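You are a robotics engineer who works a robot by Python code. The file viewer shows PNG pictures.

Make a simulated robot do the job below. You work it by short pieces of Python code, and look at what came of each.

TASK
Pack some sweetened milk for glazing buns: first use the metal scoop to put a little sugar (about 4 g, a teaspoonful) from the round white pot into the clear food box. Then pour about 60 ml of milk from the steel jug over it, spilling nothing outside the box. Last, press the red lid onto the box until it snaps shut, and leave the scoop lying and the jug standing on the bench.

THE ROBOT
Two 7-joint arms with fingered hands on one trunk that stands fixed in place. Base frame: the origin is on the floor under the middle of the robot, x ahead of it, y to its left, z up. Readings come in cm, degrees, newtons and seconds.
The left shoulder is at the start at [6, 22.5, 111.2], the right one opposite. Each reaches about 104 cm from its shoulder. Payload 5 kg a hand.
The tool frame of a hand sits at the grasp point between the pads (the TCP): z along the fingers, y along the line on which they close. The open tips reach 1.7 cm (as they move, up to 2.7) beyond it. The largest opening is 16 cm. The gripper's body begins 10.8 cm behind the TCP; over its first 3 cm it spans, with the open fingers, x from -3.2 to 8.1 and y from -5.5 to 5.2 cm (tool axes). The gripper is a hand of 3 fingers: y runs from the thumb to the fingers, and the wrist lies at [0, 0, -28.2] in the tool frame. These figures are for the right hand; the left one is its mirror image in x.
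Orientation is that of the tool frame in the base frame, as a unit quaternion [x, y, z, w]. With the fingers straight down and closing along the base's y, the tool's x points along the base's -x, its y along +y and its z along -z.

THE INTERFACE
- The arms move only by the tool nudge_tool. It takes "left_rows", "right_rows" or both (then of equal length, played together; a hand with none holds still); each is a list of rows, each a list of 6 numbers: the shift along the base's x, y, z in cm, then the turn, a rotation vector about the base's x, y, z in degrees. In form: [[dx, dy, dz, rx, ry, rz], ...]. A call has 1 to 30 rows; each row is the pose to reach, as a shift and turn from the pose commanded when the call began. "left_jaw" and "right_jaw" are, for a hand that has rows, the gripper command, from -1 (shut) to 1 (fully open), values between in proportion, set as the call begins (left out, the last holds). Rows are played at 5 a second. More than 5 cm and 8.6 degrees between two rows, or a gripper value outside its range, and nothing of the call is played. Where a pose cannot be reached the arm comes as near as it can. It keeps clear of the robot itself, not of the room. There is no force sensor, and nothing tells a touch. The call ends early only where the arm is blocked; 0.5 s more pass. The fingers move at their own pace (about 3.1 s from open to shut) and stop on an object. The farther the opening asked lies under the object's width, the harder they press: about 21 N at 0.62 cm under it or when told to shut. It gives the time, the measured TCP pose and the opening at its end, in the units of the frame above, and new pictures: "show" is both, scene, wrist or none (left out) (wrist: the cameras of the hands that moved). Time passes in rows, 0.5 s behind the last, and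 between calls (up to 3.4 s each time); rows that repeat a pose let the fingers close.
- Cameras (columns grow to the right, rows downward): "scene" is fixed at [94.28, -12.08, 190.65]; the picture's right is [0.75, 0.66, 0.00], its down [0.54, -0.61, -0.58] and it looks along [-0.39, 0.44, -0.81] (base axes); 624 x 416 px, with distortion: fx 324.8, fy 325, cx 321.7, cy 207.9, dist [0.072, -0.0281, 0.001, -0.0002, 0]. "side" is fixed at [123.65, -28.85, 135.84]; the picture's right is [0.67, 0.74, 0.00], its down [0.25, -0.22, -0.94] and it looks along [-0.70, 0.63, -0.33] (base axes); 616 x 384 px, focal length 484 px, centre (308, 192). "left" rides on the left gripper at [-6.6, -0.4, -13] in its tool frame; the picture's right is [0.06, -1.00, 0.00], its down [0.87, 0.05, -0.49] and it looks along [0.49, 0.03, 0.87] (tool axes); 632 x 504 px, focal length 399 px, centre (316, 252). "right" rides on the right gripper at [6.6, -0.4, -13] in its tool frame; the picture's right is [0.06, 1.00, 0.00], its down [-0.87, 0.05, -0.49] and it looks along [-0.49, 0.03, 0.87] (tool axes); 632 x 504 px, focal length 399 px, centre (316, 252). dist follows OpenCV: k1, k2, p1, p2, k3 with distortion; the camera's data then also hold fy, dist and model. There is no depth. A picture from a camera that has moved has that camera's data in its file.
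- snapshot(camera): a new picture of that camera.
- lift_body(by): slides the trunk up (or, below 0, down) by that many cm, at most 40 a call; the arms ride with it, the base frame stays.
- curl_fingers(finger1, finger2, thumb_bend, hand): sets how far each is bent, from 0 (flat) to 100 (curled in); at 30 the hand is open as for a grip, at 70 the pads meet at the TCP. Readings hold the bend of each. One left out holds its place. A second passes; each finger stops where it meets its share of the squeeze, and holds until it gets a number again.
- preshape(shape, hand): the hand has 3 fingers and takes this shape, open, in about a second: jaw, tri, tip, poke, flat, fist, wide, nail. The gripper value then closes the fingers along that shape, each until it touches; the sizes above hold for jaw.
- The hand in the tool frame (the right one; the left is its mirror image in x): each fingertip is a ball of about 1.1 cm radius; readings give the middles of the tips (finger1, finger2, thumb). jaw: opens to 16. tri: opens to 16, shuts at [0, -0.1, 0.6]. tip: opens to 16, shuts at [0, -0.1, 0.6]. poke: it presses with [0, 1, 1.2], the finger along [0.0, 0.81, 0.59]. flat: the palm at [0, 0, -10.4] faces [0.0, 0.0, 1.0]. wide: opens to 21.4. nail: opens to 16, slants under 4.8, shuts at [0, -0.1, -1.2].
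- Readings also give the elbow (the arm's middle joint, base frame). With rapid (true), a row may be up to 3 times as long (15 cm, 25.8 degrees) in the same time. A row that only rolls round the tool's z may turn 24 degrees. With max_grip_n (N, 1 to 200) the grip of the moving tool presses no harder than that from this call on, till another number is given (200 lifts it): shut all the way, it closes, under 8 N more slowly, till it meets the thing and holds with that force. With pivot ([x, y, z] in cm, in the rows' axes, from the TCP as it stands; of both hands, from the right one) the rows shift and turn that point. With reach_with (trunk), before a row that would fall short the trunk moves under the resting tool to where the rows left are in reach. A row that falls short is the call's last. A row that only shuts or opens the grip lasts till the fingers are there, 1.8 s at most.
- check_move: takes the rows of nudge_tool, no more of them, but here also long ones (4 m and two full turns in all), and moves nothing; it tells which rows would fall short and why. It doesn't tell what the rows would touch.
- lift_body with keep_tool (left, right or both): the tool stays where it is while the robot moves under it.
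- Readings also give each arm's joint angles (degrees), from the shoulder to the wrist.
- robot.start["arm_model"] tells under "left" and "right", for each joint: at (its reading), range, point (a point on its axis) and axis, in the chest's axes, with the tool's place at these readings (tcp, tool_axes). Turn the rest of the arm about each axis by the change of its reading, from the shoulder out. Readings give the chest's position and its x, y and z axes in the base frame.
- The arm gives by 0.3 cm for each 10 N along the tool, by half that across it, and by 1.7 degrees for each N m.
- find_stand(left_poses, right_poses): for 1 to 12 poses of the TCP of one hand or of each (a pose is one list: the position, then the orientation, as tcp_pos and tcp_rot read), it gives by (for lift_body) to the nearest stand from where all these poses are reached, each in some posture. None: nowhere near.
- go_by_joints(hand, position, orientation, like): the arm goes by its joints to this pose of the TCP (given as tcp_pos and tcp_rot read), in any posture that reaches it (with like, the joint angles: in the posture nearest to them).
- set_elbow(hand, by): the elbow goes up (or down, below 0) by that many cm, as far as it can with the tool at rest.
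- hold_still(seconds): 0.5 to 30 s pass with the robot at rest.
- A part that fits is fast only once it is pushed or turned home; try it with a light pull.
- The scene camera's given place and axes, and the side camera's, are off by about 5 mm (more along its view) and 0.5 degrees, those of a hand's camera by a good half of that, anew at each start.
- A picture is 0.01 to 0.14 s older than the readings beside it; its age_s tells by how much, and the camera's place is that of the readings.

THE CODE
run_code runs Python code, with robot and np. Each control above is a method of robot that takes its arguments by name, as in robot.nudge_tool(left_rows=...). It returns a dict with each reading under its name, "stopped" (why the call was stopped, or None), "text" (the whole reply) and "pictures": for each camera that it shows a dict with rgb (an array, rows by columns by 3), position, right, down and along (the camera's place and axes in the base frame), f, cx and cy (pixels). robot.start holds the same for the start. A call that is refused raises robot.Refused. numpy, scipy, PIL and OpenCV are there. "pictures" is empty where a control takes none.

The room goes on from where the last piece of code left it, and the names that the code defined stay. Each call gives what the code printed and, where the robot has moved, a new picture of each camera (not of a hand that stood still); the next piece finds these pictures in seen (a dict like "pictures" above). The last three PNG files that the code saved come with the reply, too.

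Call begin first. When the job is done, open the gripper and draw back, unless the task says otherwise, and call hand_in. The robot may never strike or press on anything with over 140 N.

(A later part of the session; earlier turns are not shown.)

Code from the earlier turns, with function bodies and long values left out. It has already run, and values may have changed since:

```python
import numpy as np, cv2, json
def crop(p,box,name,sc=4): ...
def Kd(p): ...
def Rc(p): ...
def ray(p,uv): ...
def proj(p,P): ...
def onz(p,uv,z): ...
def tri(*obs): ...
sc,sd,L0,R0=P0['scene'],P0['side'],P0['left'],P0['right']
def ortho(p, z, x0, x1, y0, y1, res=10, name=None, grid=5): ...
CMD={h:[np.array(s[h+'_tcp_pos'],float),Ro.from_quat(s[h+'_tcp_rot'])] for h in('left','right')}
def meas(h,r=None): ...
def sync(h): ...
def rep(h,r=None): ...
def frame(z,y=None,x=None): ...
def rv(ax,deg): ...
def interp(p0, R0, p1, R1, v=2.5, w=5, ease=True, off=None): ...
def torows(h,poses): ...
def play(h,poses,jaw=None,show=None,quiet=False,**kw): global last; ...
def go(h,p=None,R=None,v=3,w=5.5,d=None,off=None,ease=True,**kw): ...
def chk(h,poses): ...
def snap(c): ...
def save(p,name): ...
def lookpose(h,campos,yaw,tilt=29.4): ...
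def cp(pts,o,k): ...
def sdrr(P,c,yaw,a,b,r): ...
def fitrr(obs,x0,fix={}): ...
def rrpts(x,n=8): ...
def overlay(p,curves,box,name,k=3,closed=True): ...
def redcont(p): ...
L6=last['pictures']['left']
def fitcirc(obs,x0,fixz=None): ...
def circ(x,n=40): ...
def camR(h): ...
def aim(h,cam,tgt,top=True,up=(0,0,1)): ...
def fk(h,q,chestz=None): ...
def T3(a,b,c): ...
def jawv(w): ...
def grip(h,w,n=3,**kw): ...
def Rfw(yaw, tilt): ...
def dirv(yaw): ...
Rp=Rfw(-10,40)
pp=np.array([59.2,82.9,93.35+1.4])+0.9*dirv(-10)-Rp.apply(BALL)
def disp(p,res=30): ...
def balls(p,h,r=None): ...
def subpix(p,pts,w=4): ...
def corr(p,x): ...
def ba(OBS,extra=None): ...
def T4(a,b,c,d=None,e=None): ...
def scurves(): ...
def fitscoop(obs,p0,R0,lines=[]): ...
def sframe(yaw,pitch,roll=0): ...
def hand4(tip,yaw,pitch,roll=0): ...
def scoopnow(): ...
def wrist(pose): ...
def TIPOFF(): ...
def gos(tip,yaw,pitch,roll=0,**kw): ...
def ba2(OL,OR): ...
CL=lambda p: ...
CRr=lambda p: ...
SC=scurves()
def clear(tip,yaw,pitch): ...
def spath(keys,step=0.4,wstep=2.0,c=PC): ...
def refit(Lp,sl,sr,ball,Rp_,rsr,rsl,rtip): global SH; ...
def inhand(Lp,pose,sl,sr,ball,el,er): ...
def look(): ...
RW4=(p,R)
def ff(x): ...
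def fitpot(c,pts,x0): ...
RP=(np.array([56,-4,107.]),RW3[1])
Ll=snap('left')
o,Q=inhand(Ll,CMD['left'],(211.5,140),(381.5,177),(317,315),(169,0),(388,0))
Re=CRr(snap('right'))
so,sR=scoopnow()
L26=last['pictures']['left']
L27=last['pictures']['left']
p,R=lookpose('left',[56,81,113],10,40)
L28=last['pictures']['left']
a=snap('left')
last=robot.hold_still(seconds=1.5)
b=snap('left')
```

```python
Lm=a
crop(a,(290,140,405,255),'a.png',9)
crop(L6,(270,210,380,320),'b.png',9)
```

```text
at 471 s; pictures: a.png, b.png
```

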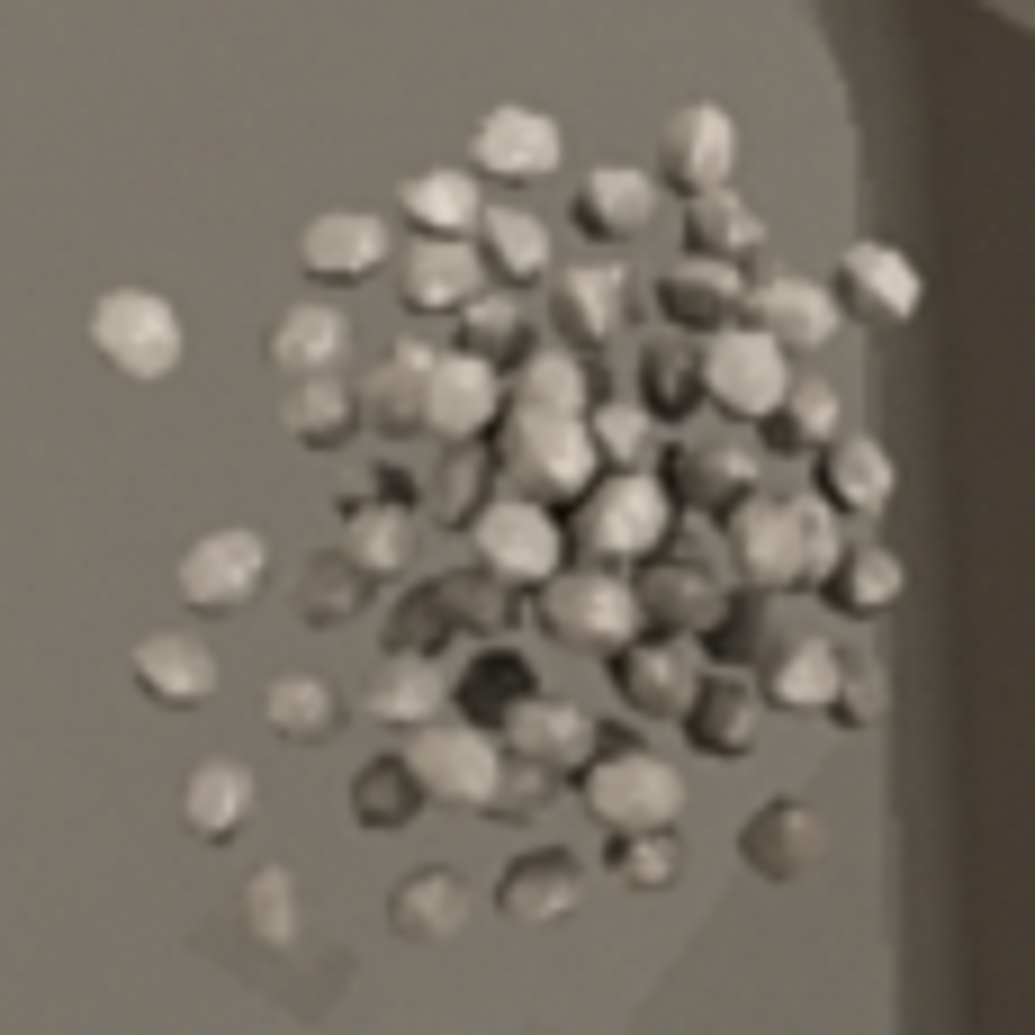

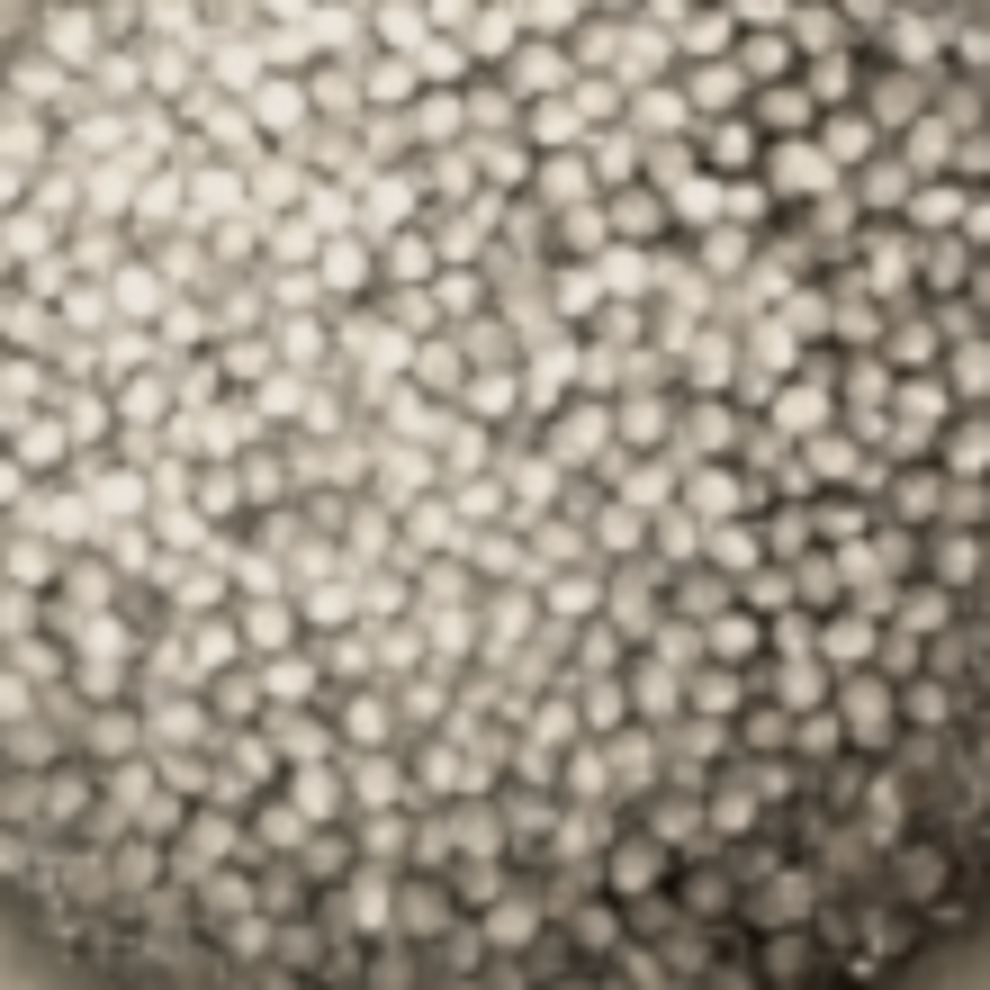

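```python
go('right',*RP,v=4.5,w=7)
go('left',pp+[0,0,0.3],Rp,v=1.5)
grip('left',0,10,max_grip_n=12)
# box frame: centre of its floor, x along its length
BO=np.array([59.6,82.85,91.75]);BR=rv([0,0,1],-10.6)
pT,RT=CMD['left'];BH=[RT.inv().apply(BO-pT),RT.inv()*BR]
go('left',pp+[0,0,9],Rp,v=1.5,show='wrist');Ln=last['pictures']['left']
LIP=np.array([7.1,-3.45,5.55]);EE=np.array([1,-1,0])/np.sqrt(2)
def boxpose(lip,yaw,beta):
    Rb=rv([0,0,1],yaw)*rv(np.cross([0,0,1],EE),beta);R=Rb*BH[1].inv()
    return np.array(lip,float)-Rb.apply(LIP)-R.apply(BH[0]),R
LOFF=BH[0]+BH[1].apply(LIP)
def gob(lip,yaw,beta,**kw):
    p,R=boxpose(lip,yaw,beta);return go('left',p,R,off=LOFF,**kw)
def boxnow():
    p,R=CMD['left'];return p+R.apply(BH[0]),R*BH[1]
bo,bR=boxnow();overlay(CL(Ln),[bo+bR.apply(rrpts([0,0,5.55,0,8.1,4.5,2.5])),[bo+bR.apply(LIP)]],(120,0,520,504),'a.png',2)
LP=np.array([36.8,57.0,0])
keys=[(106,0),(105,30),(103,55),(100.5,80),(100,100),(100,125)]
for z,b in keys:print(b,wrist(boxpose(LP+[0,0,z],0,b)))
chk('left',[boxpose(LP+[0,0,z],0,b) for z,b in keys])
crop(snap('scene'),(295,120,375,200),'c.png',8)
```

```text
right t 472.5 pos [ 55.88  -4.13 106.98] err [-0.12 -0.13 -0.02] rerr [-0.07  0.03  0.34] open 16.01 J [23.9, 50.0, 11.3, 112.6, -72.3, -97.3, 136.0] elb [36.7, -42.2, 128.99] chest 111.95 stop None
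left t 474.6 pos [59.68 82.81 95.63] err [-0.03 -0.    0.12] rerr [-0.11 -0.13  0.2 ] open 11.55 J [48.3, 50.0, -27.5, 43.6, 33.1, 78.6, -23.5] elb [26.78, 54.73, 125.03] chest 111.96 stop None
left t 478.3 pos [59.59 82.94 95.64] err [-0.12  0.13  0.13] rerr [-0.11 -0.13  0.2 ] open 7.31 J [48.4, 50.1, -27.5, 43.4, 33.1, 78.7, -23.5] elb [26.78, 54.73, 125.03] chest 111.96 stop None
left t 480.5 pos [ 59.81  83.01 104.34] err [0.1  0.2  0.13] rerr [-0.1  -0.03  0.2 ] open 7.31 J [47.6, 47.0, -29.2, 35.7, 27.0, 88.2, -18.8] elb [25.62, 54.17, 126.88] chest 111.96 stop None
0 [ 11.69  60.24 125.81]
30 [ 20.59  51.34 132.18]
55 [ 29.21  42.72 130.79]
80 [ 37.2   34.73 123.69]
100 [ 42.12  29.81 116.3 ]
125 [ 45.47  26.46 105.06]
every row is in reach
left fingertips at the last pose, as now bent (base frame): [[41.1, 55.1, 108.7], [39.5, 54.4, 111.1], [32.8, 52.7, 104.3]]
at 480 s; pictures: scene, right, left, side, a.png, c.png
```

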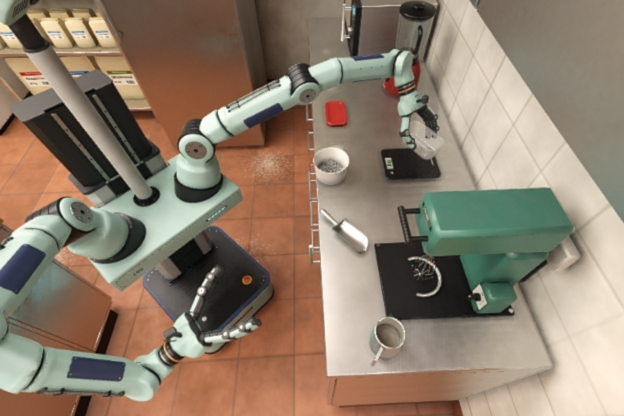

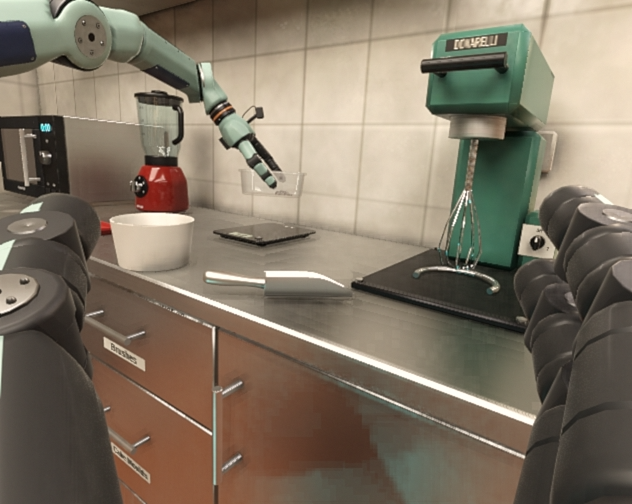

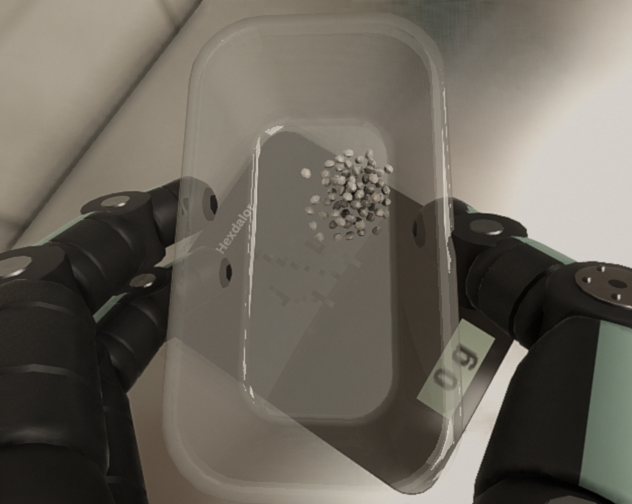

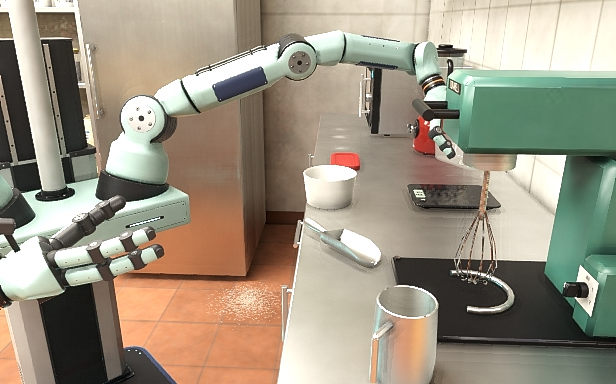

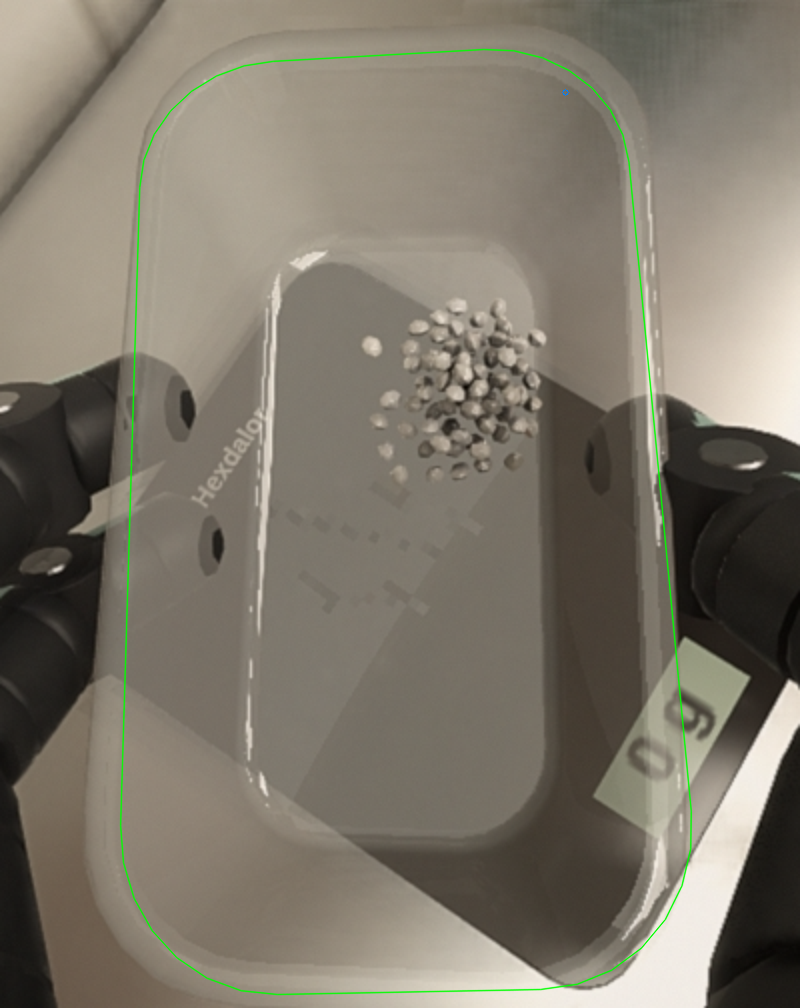

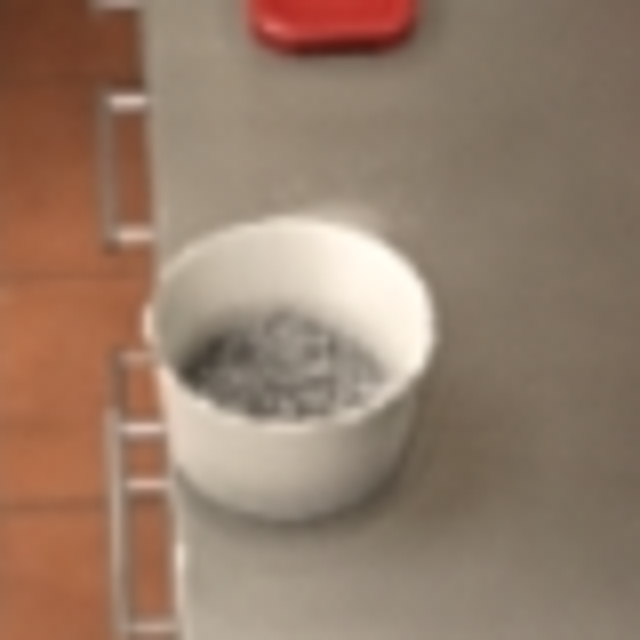

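```python
PC=np.array([35.55,56.9])+(onz(sc,cp([(291,322)],(295,120),8)[0],97.95)-onz(sc,cp([(273,305)],(295,120),8)[0],97.95))[:2];print(PC)
LP=np.array([PC[0]-0.5,PC[1]+0.5,0])
def lipz(b): return np.interp(b,[0,30,55,80,100],[106,105,103,100.7,100.2])
def tilt(b,w=3,**kw): return gob(LP+[0,0,lipz(b)],0,b,w=w,v=1.5,quiet=True,**kw)
gob(LP+[0,0,107],0,0,v=2.5)
ims=[]
def lab(im,t):
    im=np.ascontiguousarray(im).copy();cv2.putText(im,str(t),(4,16),0,0.55,(255,255,0),1,cv2.LINE_AA);return im
for b in[20,30,40,50,65,80]:
    tilt(b,show='wrist');ims.append(lab(last['pictures']['left']['rgb'][0:270,230:470],b))
crop(np.vstack([np.hstack(ims[:3]),np.hstack(ims[3:])]),(0,0,720,540),'a.png',2);rep('left')
```

```text
[36.97 56.62]
left t 485.3 pos [ 29.53  60.56 105.41] err [0.05 0.01 0.2 ] rerr [ 0.1   0.12 -0.2 ] open 7.26 J [42.1, -10.4, -33.2, 126.5, 31.5, 49.8, -34.9] elb [1.63, 35.05, 149.83] chest 111.96 stop None
left t 496.2 pos [ 32.57  57.5  107.72] err [0.03 0.01 0.08] rerr [0.2  0.03 0.17] open 7.25 J [122.6, -57.3, 76.1, 136.7, -33.9, 22.5, 58.8] elb [27.02, 5.81, 142.03] chest 111.91 stop None
at 496 s; pictures: scene, left, side, a.png
```

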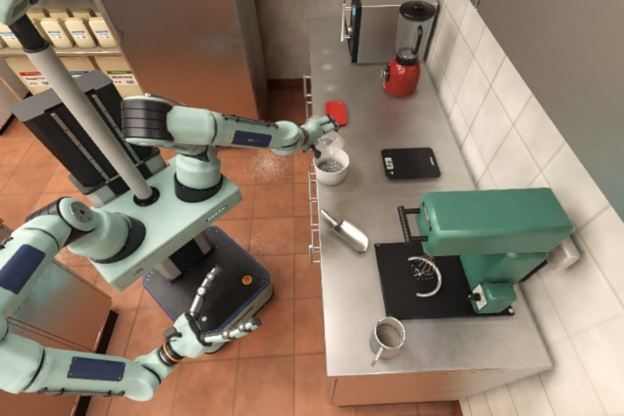

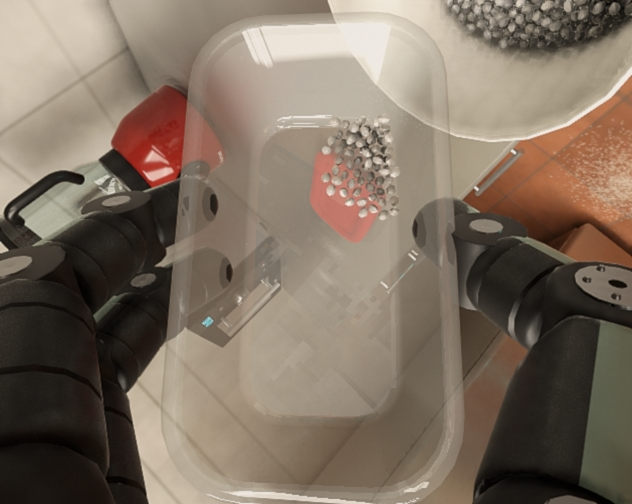

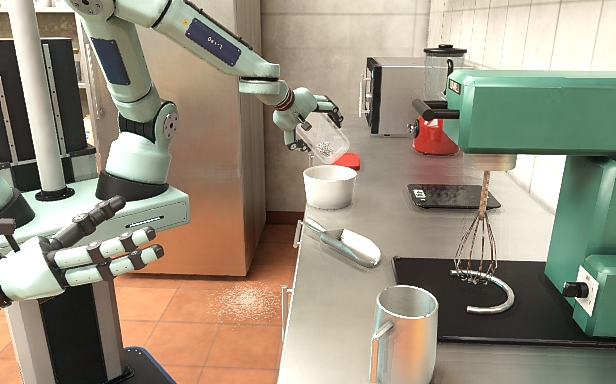

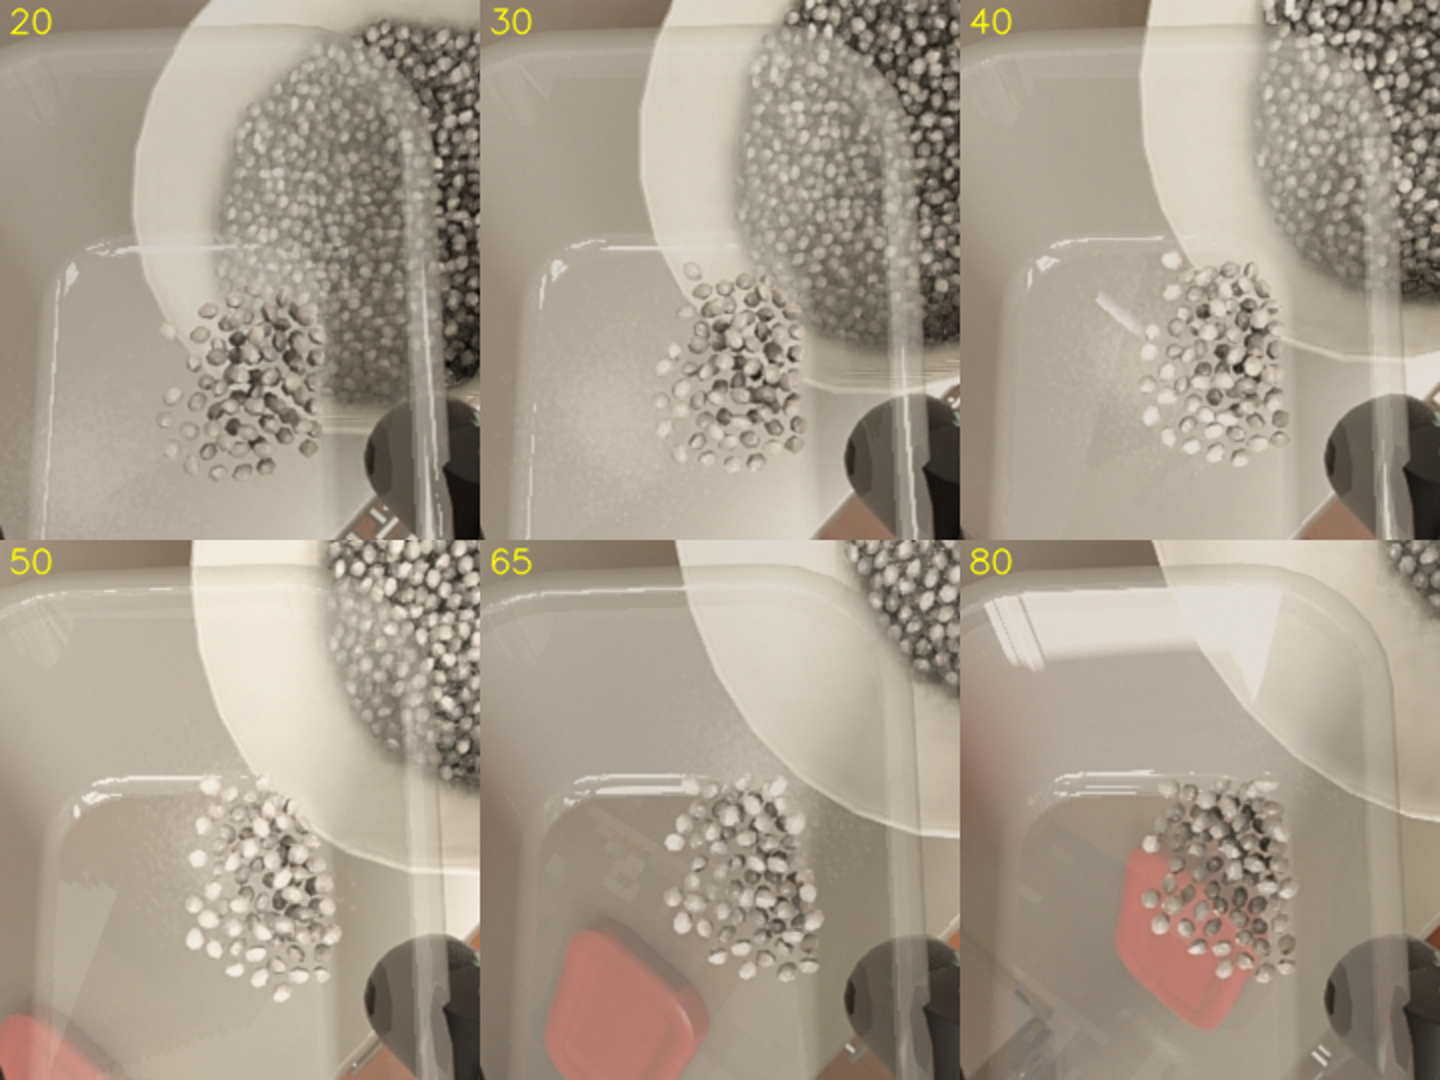

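```python
ims=[lab(snap('left')['rgb'][0:270,230:470],'80 later')]
for b in[86,91,95,98,101]:
    tilt(b,show='wrist');ims.append(lab(last['pictures']['left']['rgb'][0:270,230:470],b))
tilt(88)
crop(np.vstack([np.hstack(ims[:3]),np.hstack(ims[3:])]),(0,0,720,540),'a.png',2);rep('left')
```

```text
left t 503.1 pos [ 33.17  56.74 107.86] err [-0.07 -0.04  0.06] rerr [ 0.11 -0.25  0.15] open 7.25 J [124.1, -61.9, 81.5, 135.9, -43.7, 26.9, 68.1] elb [29.29, 3.86, 139.5] chest 111.86 stop None
at 503 s; pictures: scene, left, side, a.png
```

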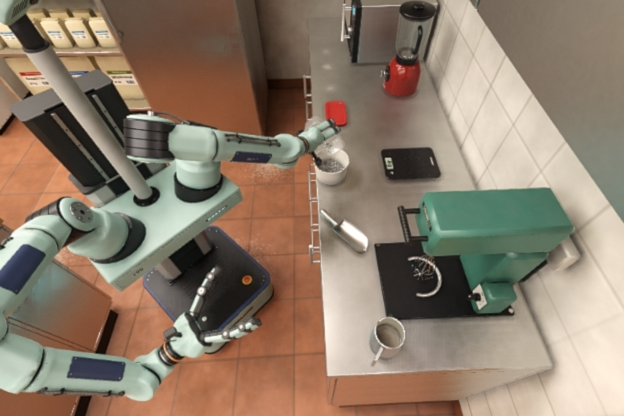

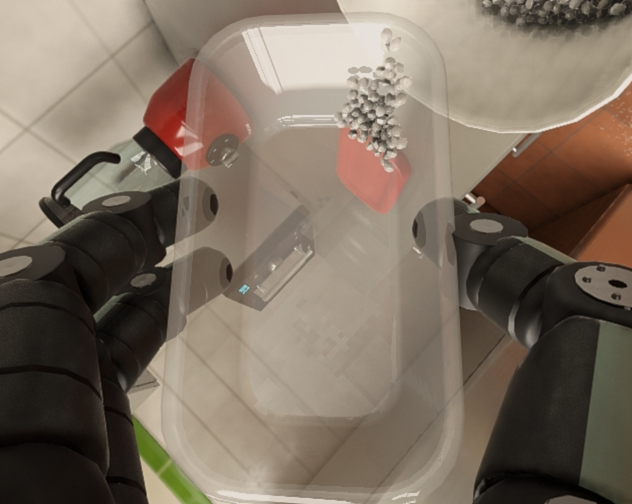

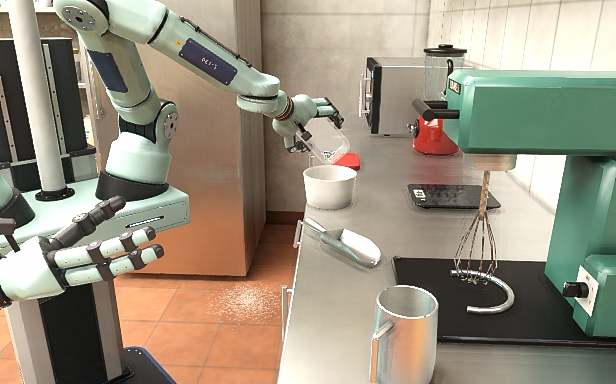

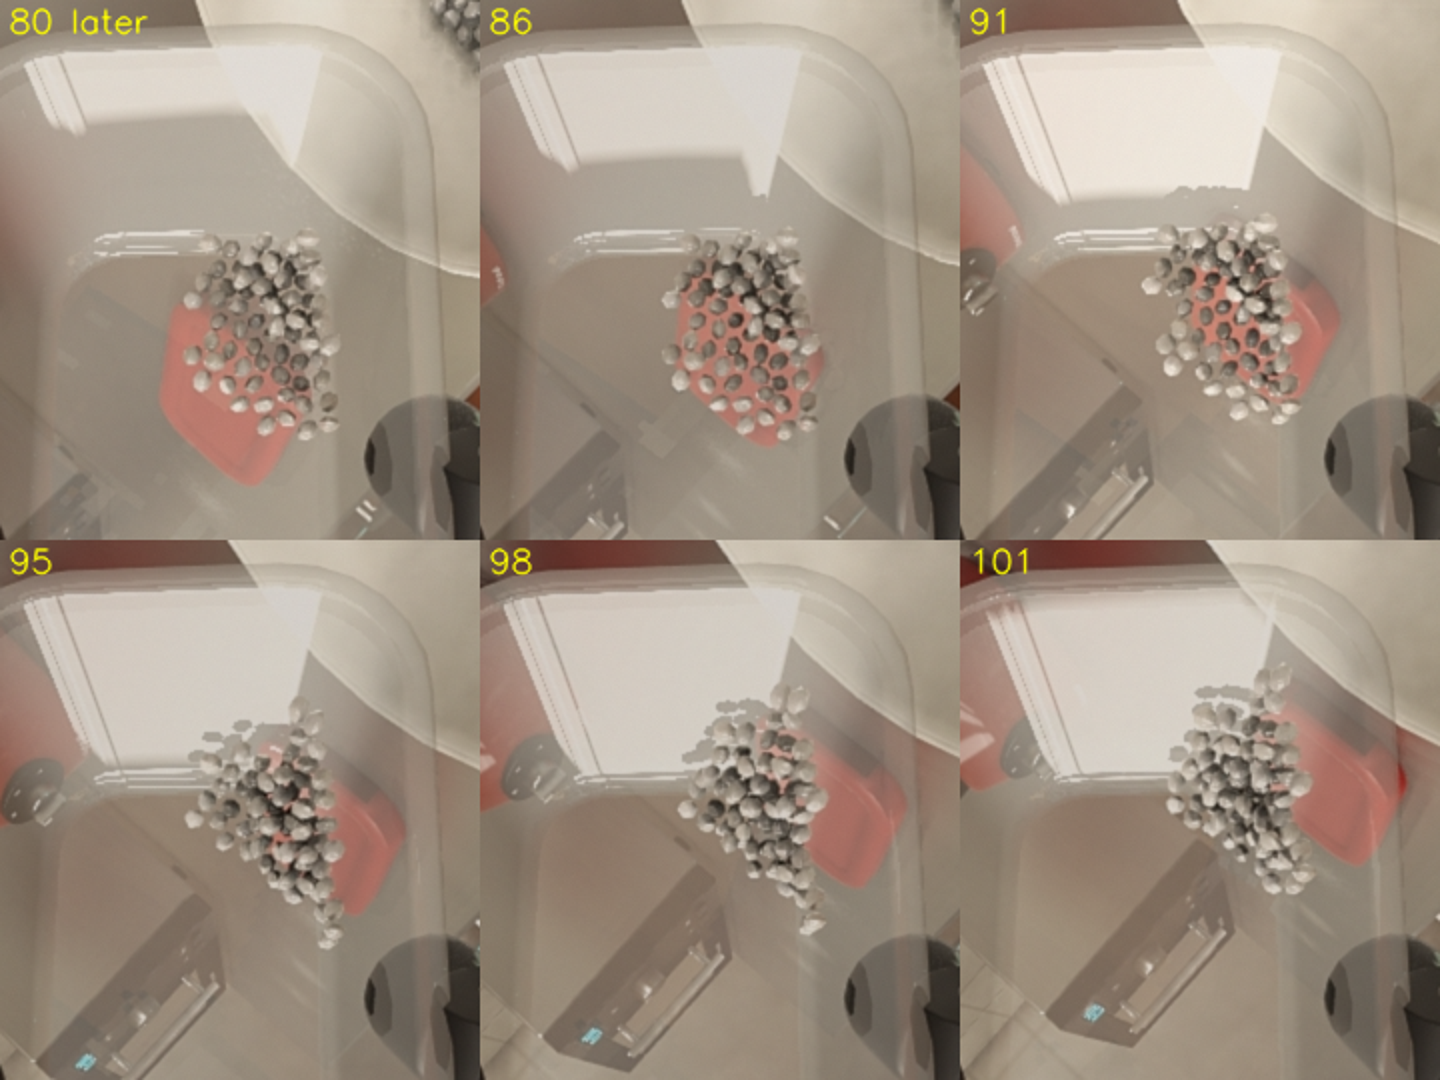

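```python
def shot(t): ims.append(lab(snap('left')['rgb'][0:200,290:470],t))
def sheet(n=3):
    L=list(ims)
    while len(L)%n:L.append(np.zeros_like(L[0]))
    im=np.vstack([np.hstack(L[i:i+n]) for i in range(0,len(L),n)]);crop(im,(0,0,im.shape[1],im.shape[0]),'a.png',3)
ims=[];shot('88')
for b in[96,100,102]:
    tilt(b);shot(b)
tilt(85,w=5);shot('85')
sheet();rep('left')
```

```text
left t 507.2 pos [ 32.93  56.95 107.82] err [-0.04 -0.1   0.06] rerr [-0.2  -0.   -0.01] open 7.25 J [123.1, -58.3, 80.1, 136.1, -44.5, 26.8, 67.8] elb [27.68, 5.64, 140.92] chest 111.78 stop None
at 507 s; pictures: scene, side, a.png
```

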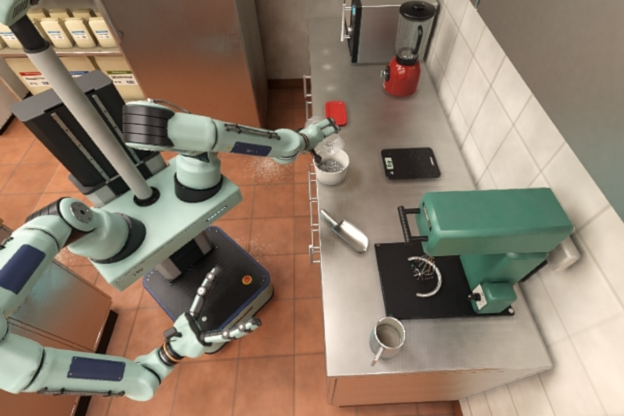

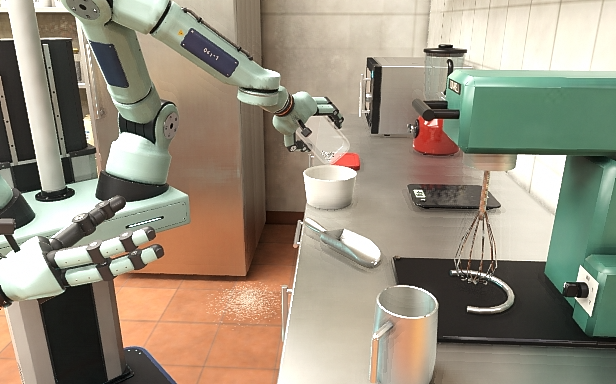

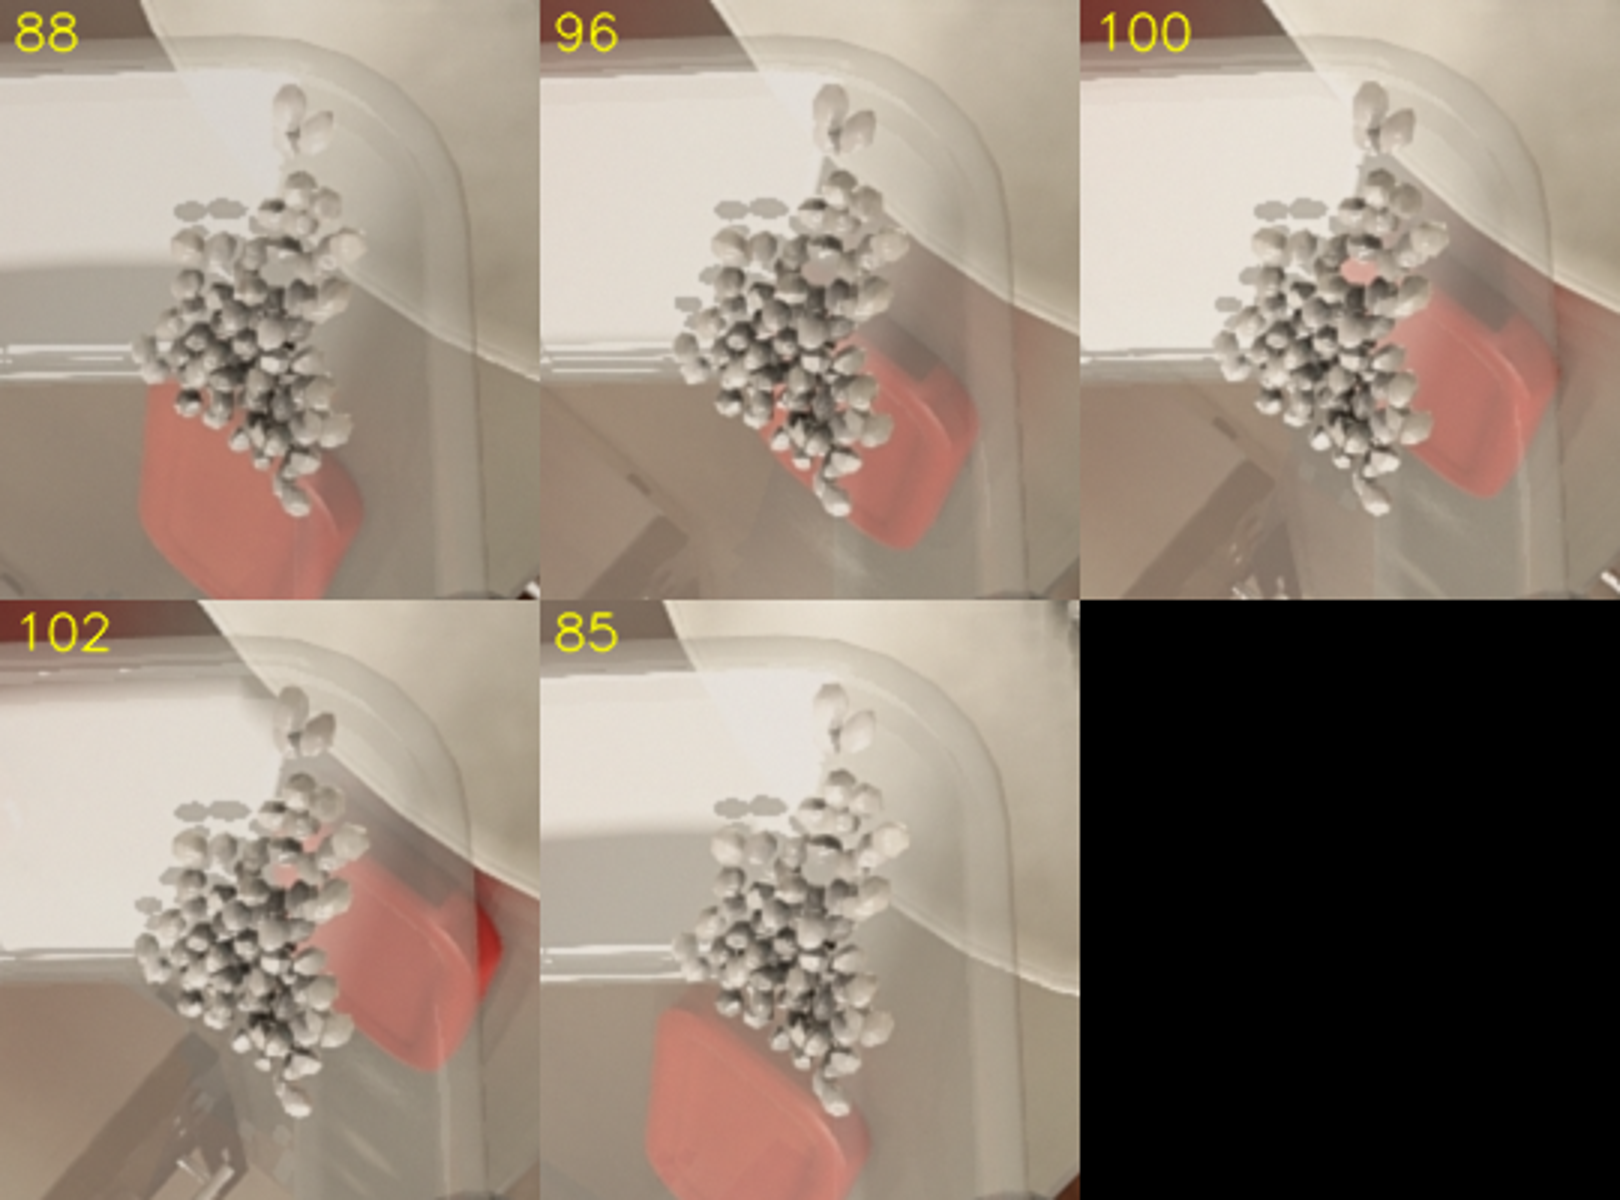

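```python
def pulse(b,hold=1,base=88):
    seq=[base+(b-base)*t for t in (1/3,2/3)]+[b]*hold+[base+(b-base)*t for t in(2/3,1/3,0)]
    play('left',[boxpose(LP+[0,0,lipz(x)],0,x) for x in seq],quiet=True)
def gimg():
    im=snap('left')['rgb'];return im,cv2.GaussianBlur(cv2.cvtColor(im[60:170,335:410],cv2.COLOR_RGB2GRAY).astype('f4'),(0,0),1)
def ncc(a,b):
    a=a-cv2.GaussianBlur(a,(0,0),5);b=b-cv2.GaussianBlur(b,(0,0),5);return float((a*b).sum()/np.sqrt((a*a).sum()*(b*b).sum()))
tilt(88);im,g0=gimg();ims=[lab(im[0:200,290:470],'88')]
for b in[104,106,108,110]:
    pulse(b,2);im,g=gimg();c=ncc(g0,g);print(b,c);ims.append(lab(im[0:200,290:470],b))
    if c<0.8:break
sheet();rep('left')
```

```text
104 0.1813998520374298
left t 510.2 pos [ 33.31  56.79 107.74] err [ 0.07  0.01 -0.06] rerr [-0.21 -0.07 -0.08] open 7.26 J [123.6, -59.2, 82.6, 135.8, -49.3, 29.1, 72.0] elb [28.39, 4.73, 140.59] chest 111.8 stop None
at 510 s; pictures: scene, side, a.png
```

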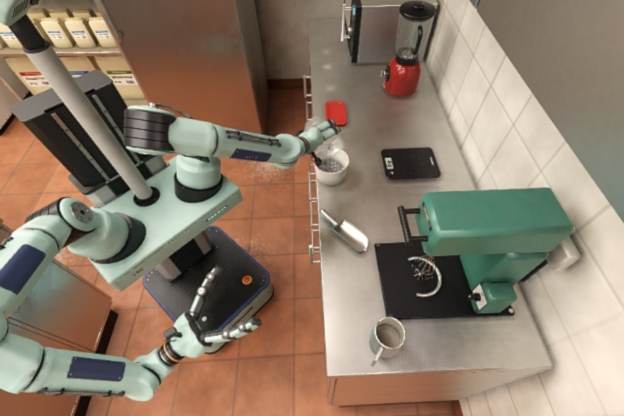

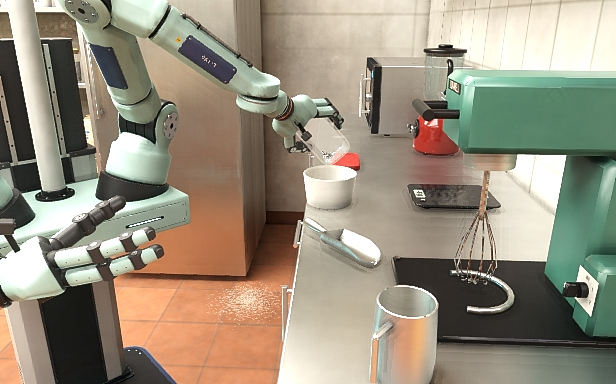

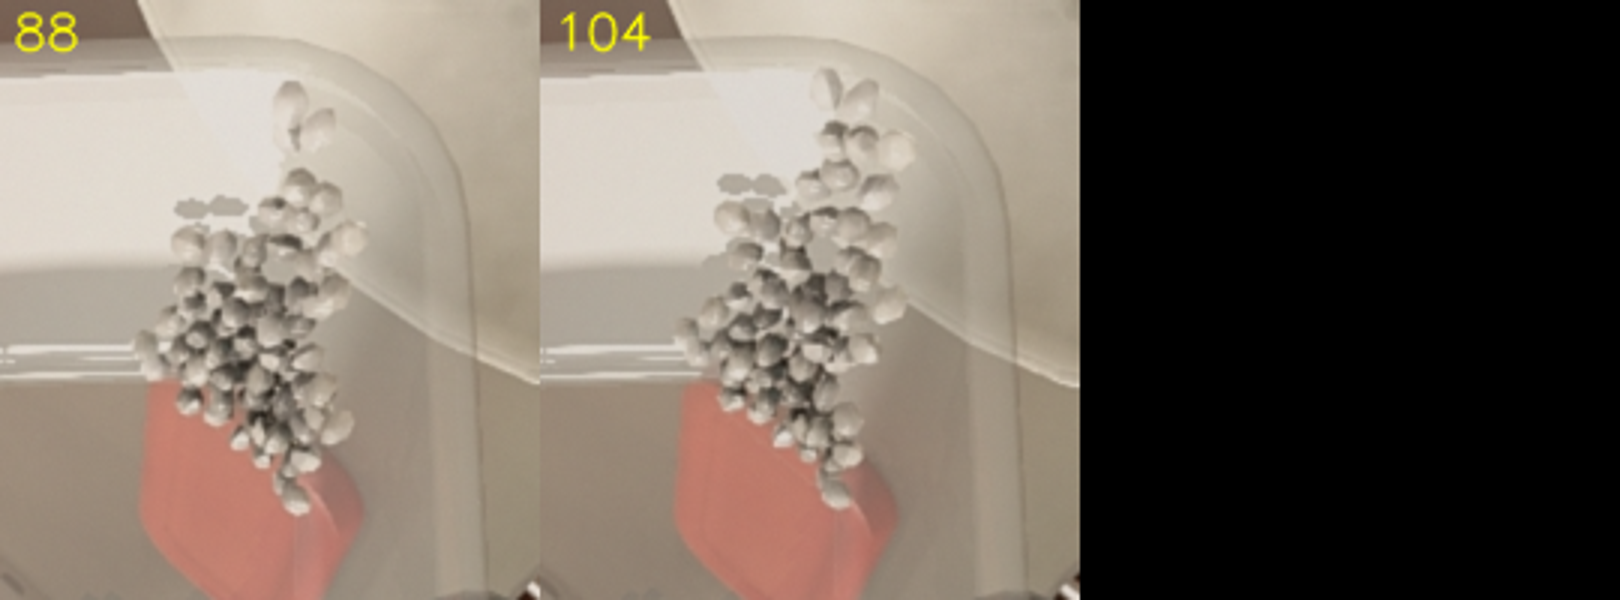

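```python
ims=[]
for b in[105,106,107]:
    pulse(b,2);im,g=gimg();ims.append(lab(im[0:200,290:470],b))
sheet();rep('left')
```

```text
left t 516.3 pos [ 33.34  56.67 107.81] err [ 0.1  -0.11  0.01] rerr [-0.17 -0.03  0.07] open 7.25 J [123.3, -57.4, 83.6, 135.9, -53.5, 31.0, 75.2] elb [27.53, 5.7, 141.44] chest 111.86 stop None
at 516 s; pictures: scene, side, a.png
```

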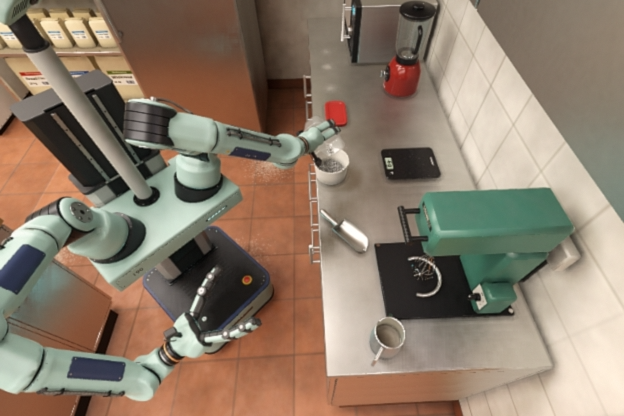

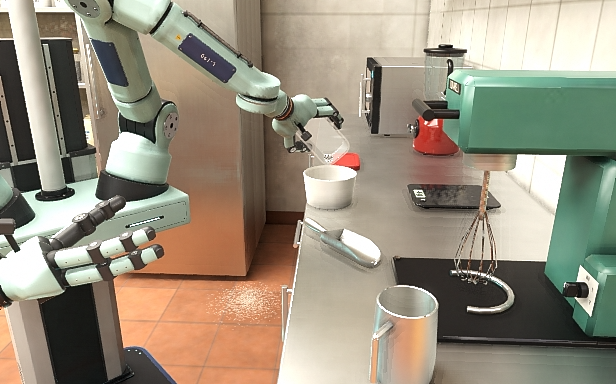

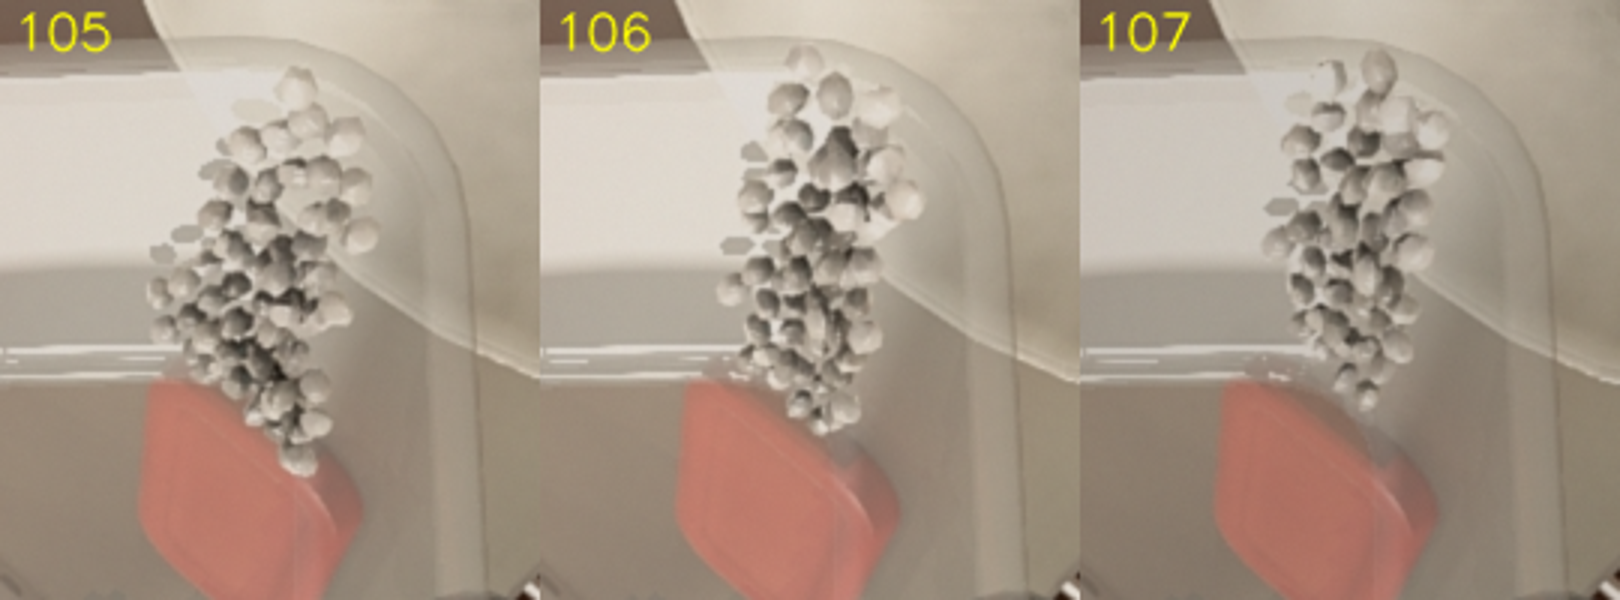

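```python
crop(snap('left'),(330,5,430,150),'a.png',8)
```

```text
at 516 s; pictures: a.png
```

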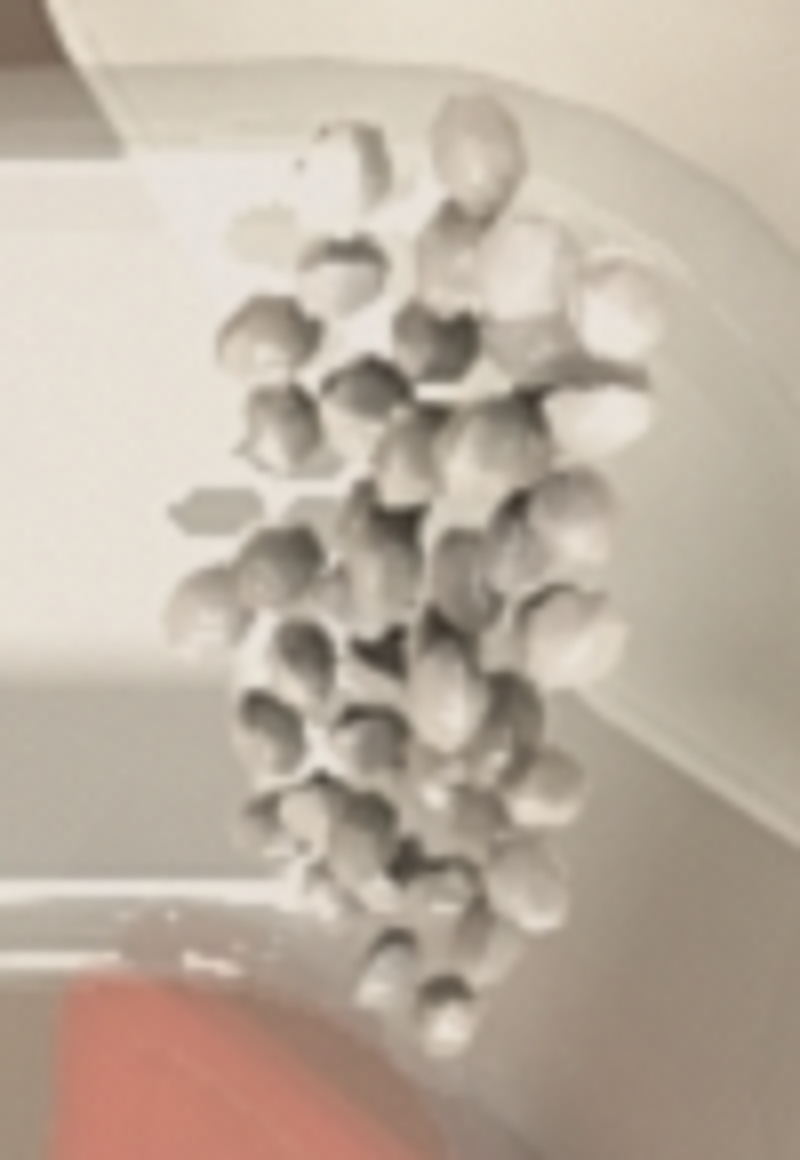

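```python
pulse(106,2);crop(snap('left'),(330,5,430,150),'a.png',8)
```

```text
at 518 s; pictures: scene, side, a.png
```

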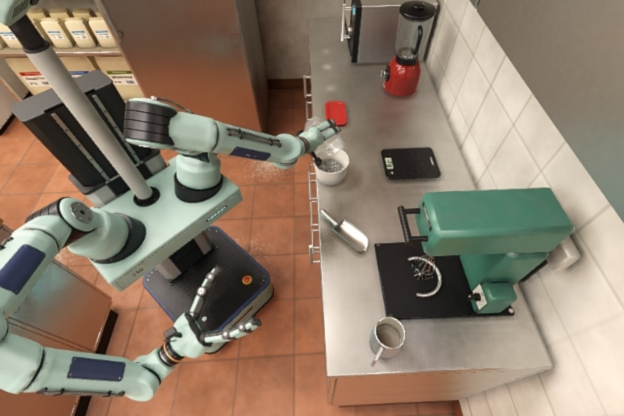

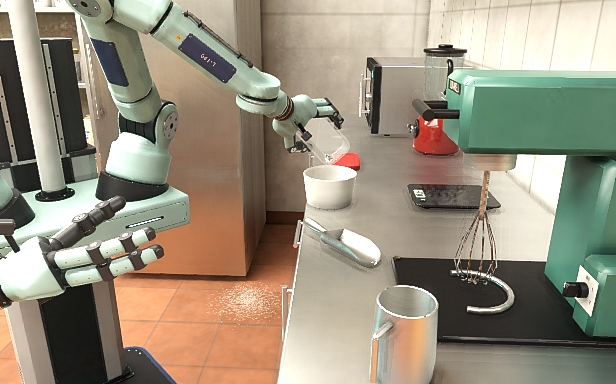

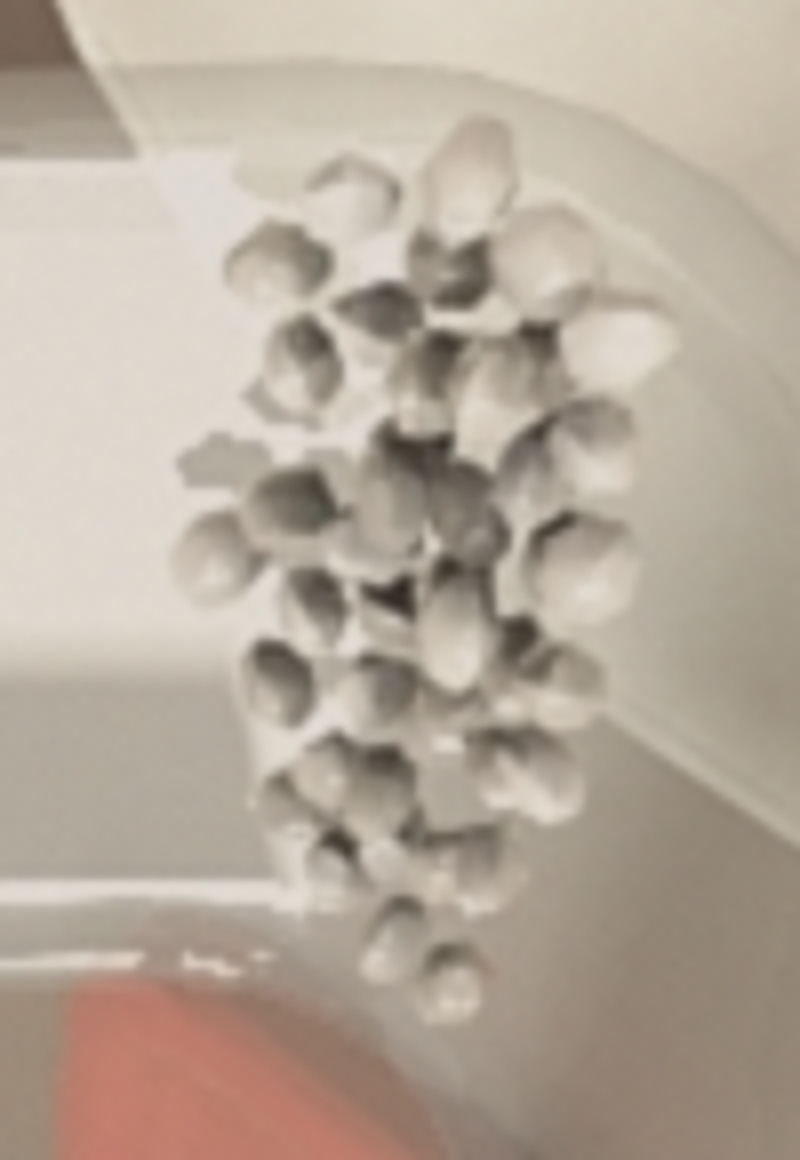

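```python
ims=[]
for b in[60,30,0]:
    tilt(b,w=4);ims.append(lab(snap('left')['rgb'][0:270,230:470],b))
last=robot.hold_still(seconds=1);Lo=snap('left');ims.append(lab(Lo['rgb'][0:270,230:470],'0+'))
sheet(2);rep('left')
bo,bR=boxnow();overlay(CL(Lo),[bo+bR.apply(rrpts([0,0,5.55,0,8.1,4.5,2.5])),bo+bR.apply(rrpts([0,0,0.2,0,7.0,3.4,2.3]))],(120,0,520,504),'b.png',2)
```

```text
left t 528.0 pos [ 29.53  60.42 104.33] err [ 0.05 -0.13  0.12] rerr [-0.02  0.38  0.12] open 7.23 J [21.3, -13.1, -50.6, 127.3, 27.3, 43.9, -28.0] elb [-1.47, 36.55, 148.92] chest 111.8 stop None
at 528 s; pictures: scene, left, side, a.png, b.png
```

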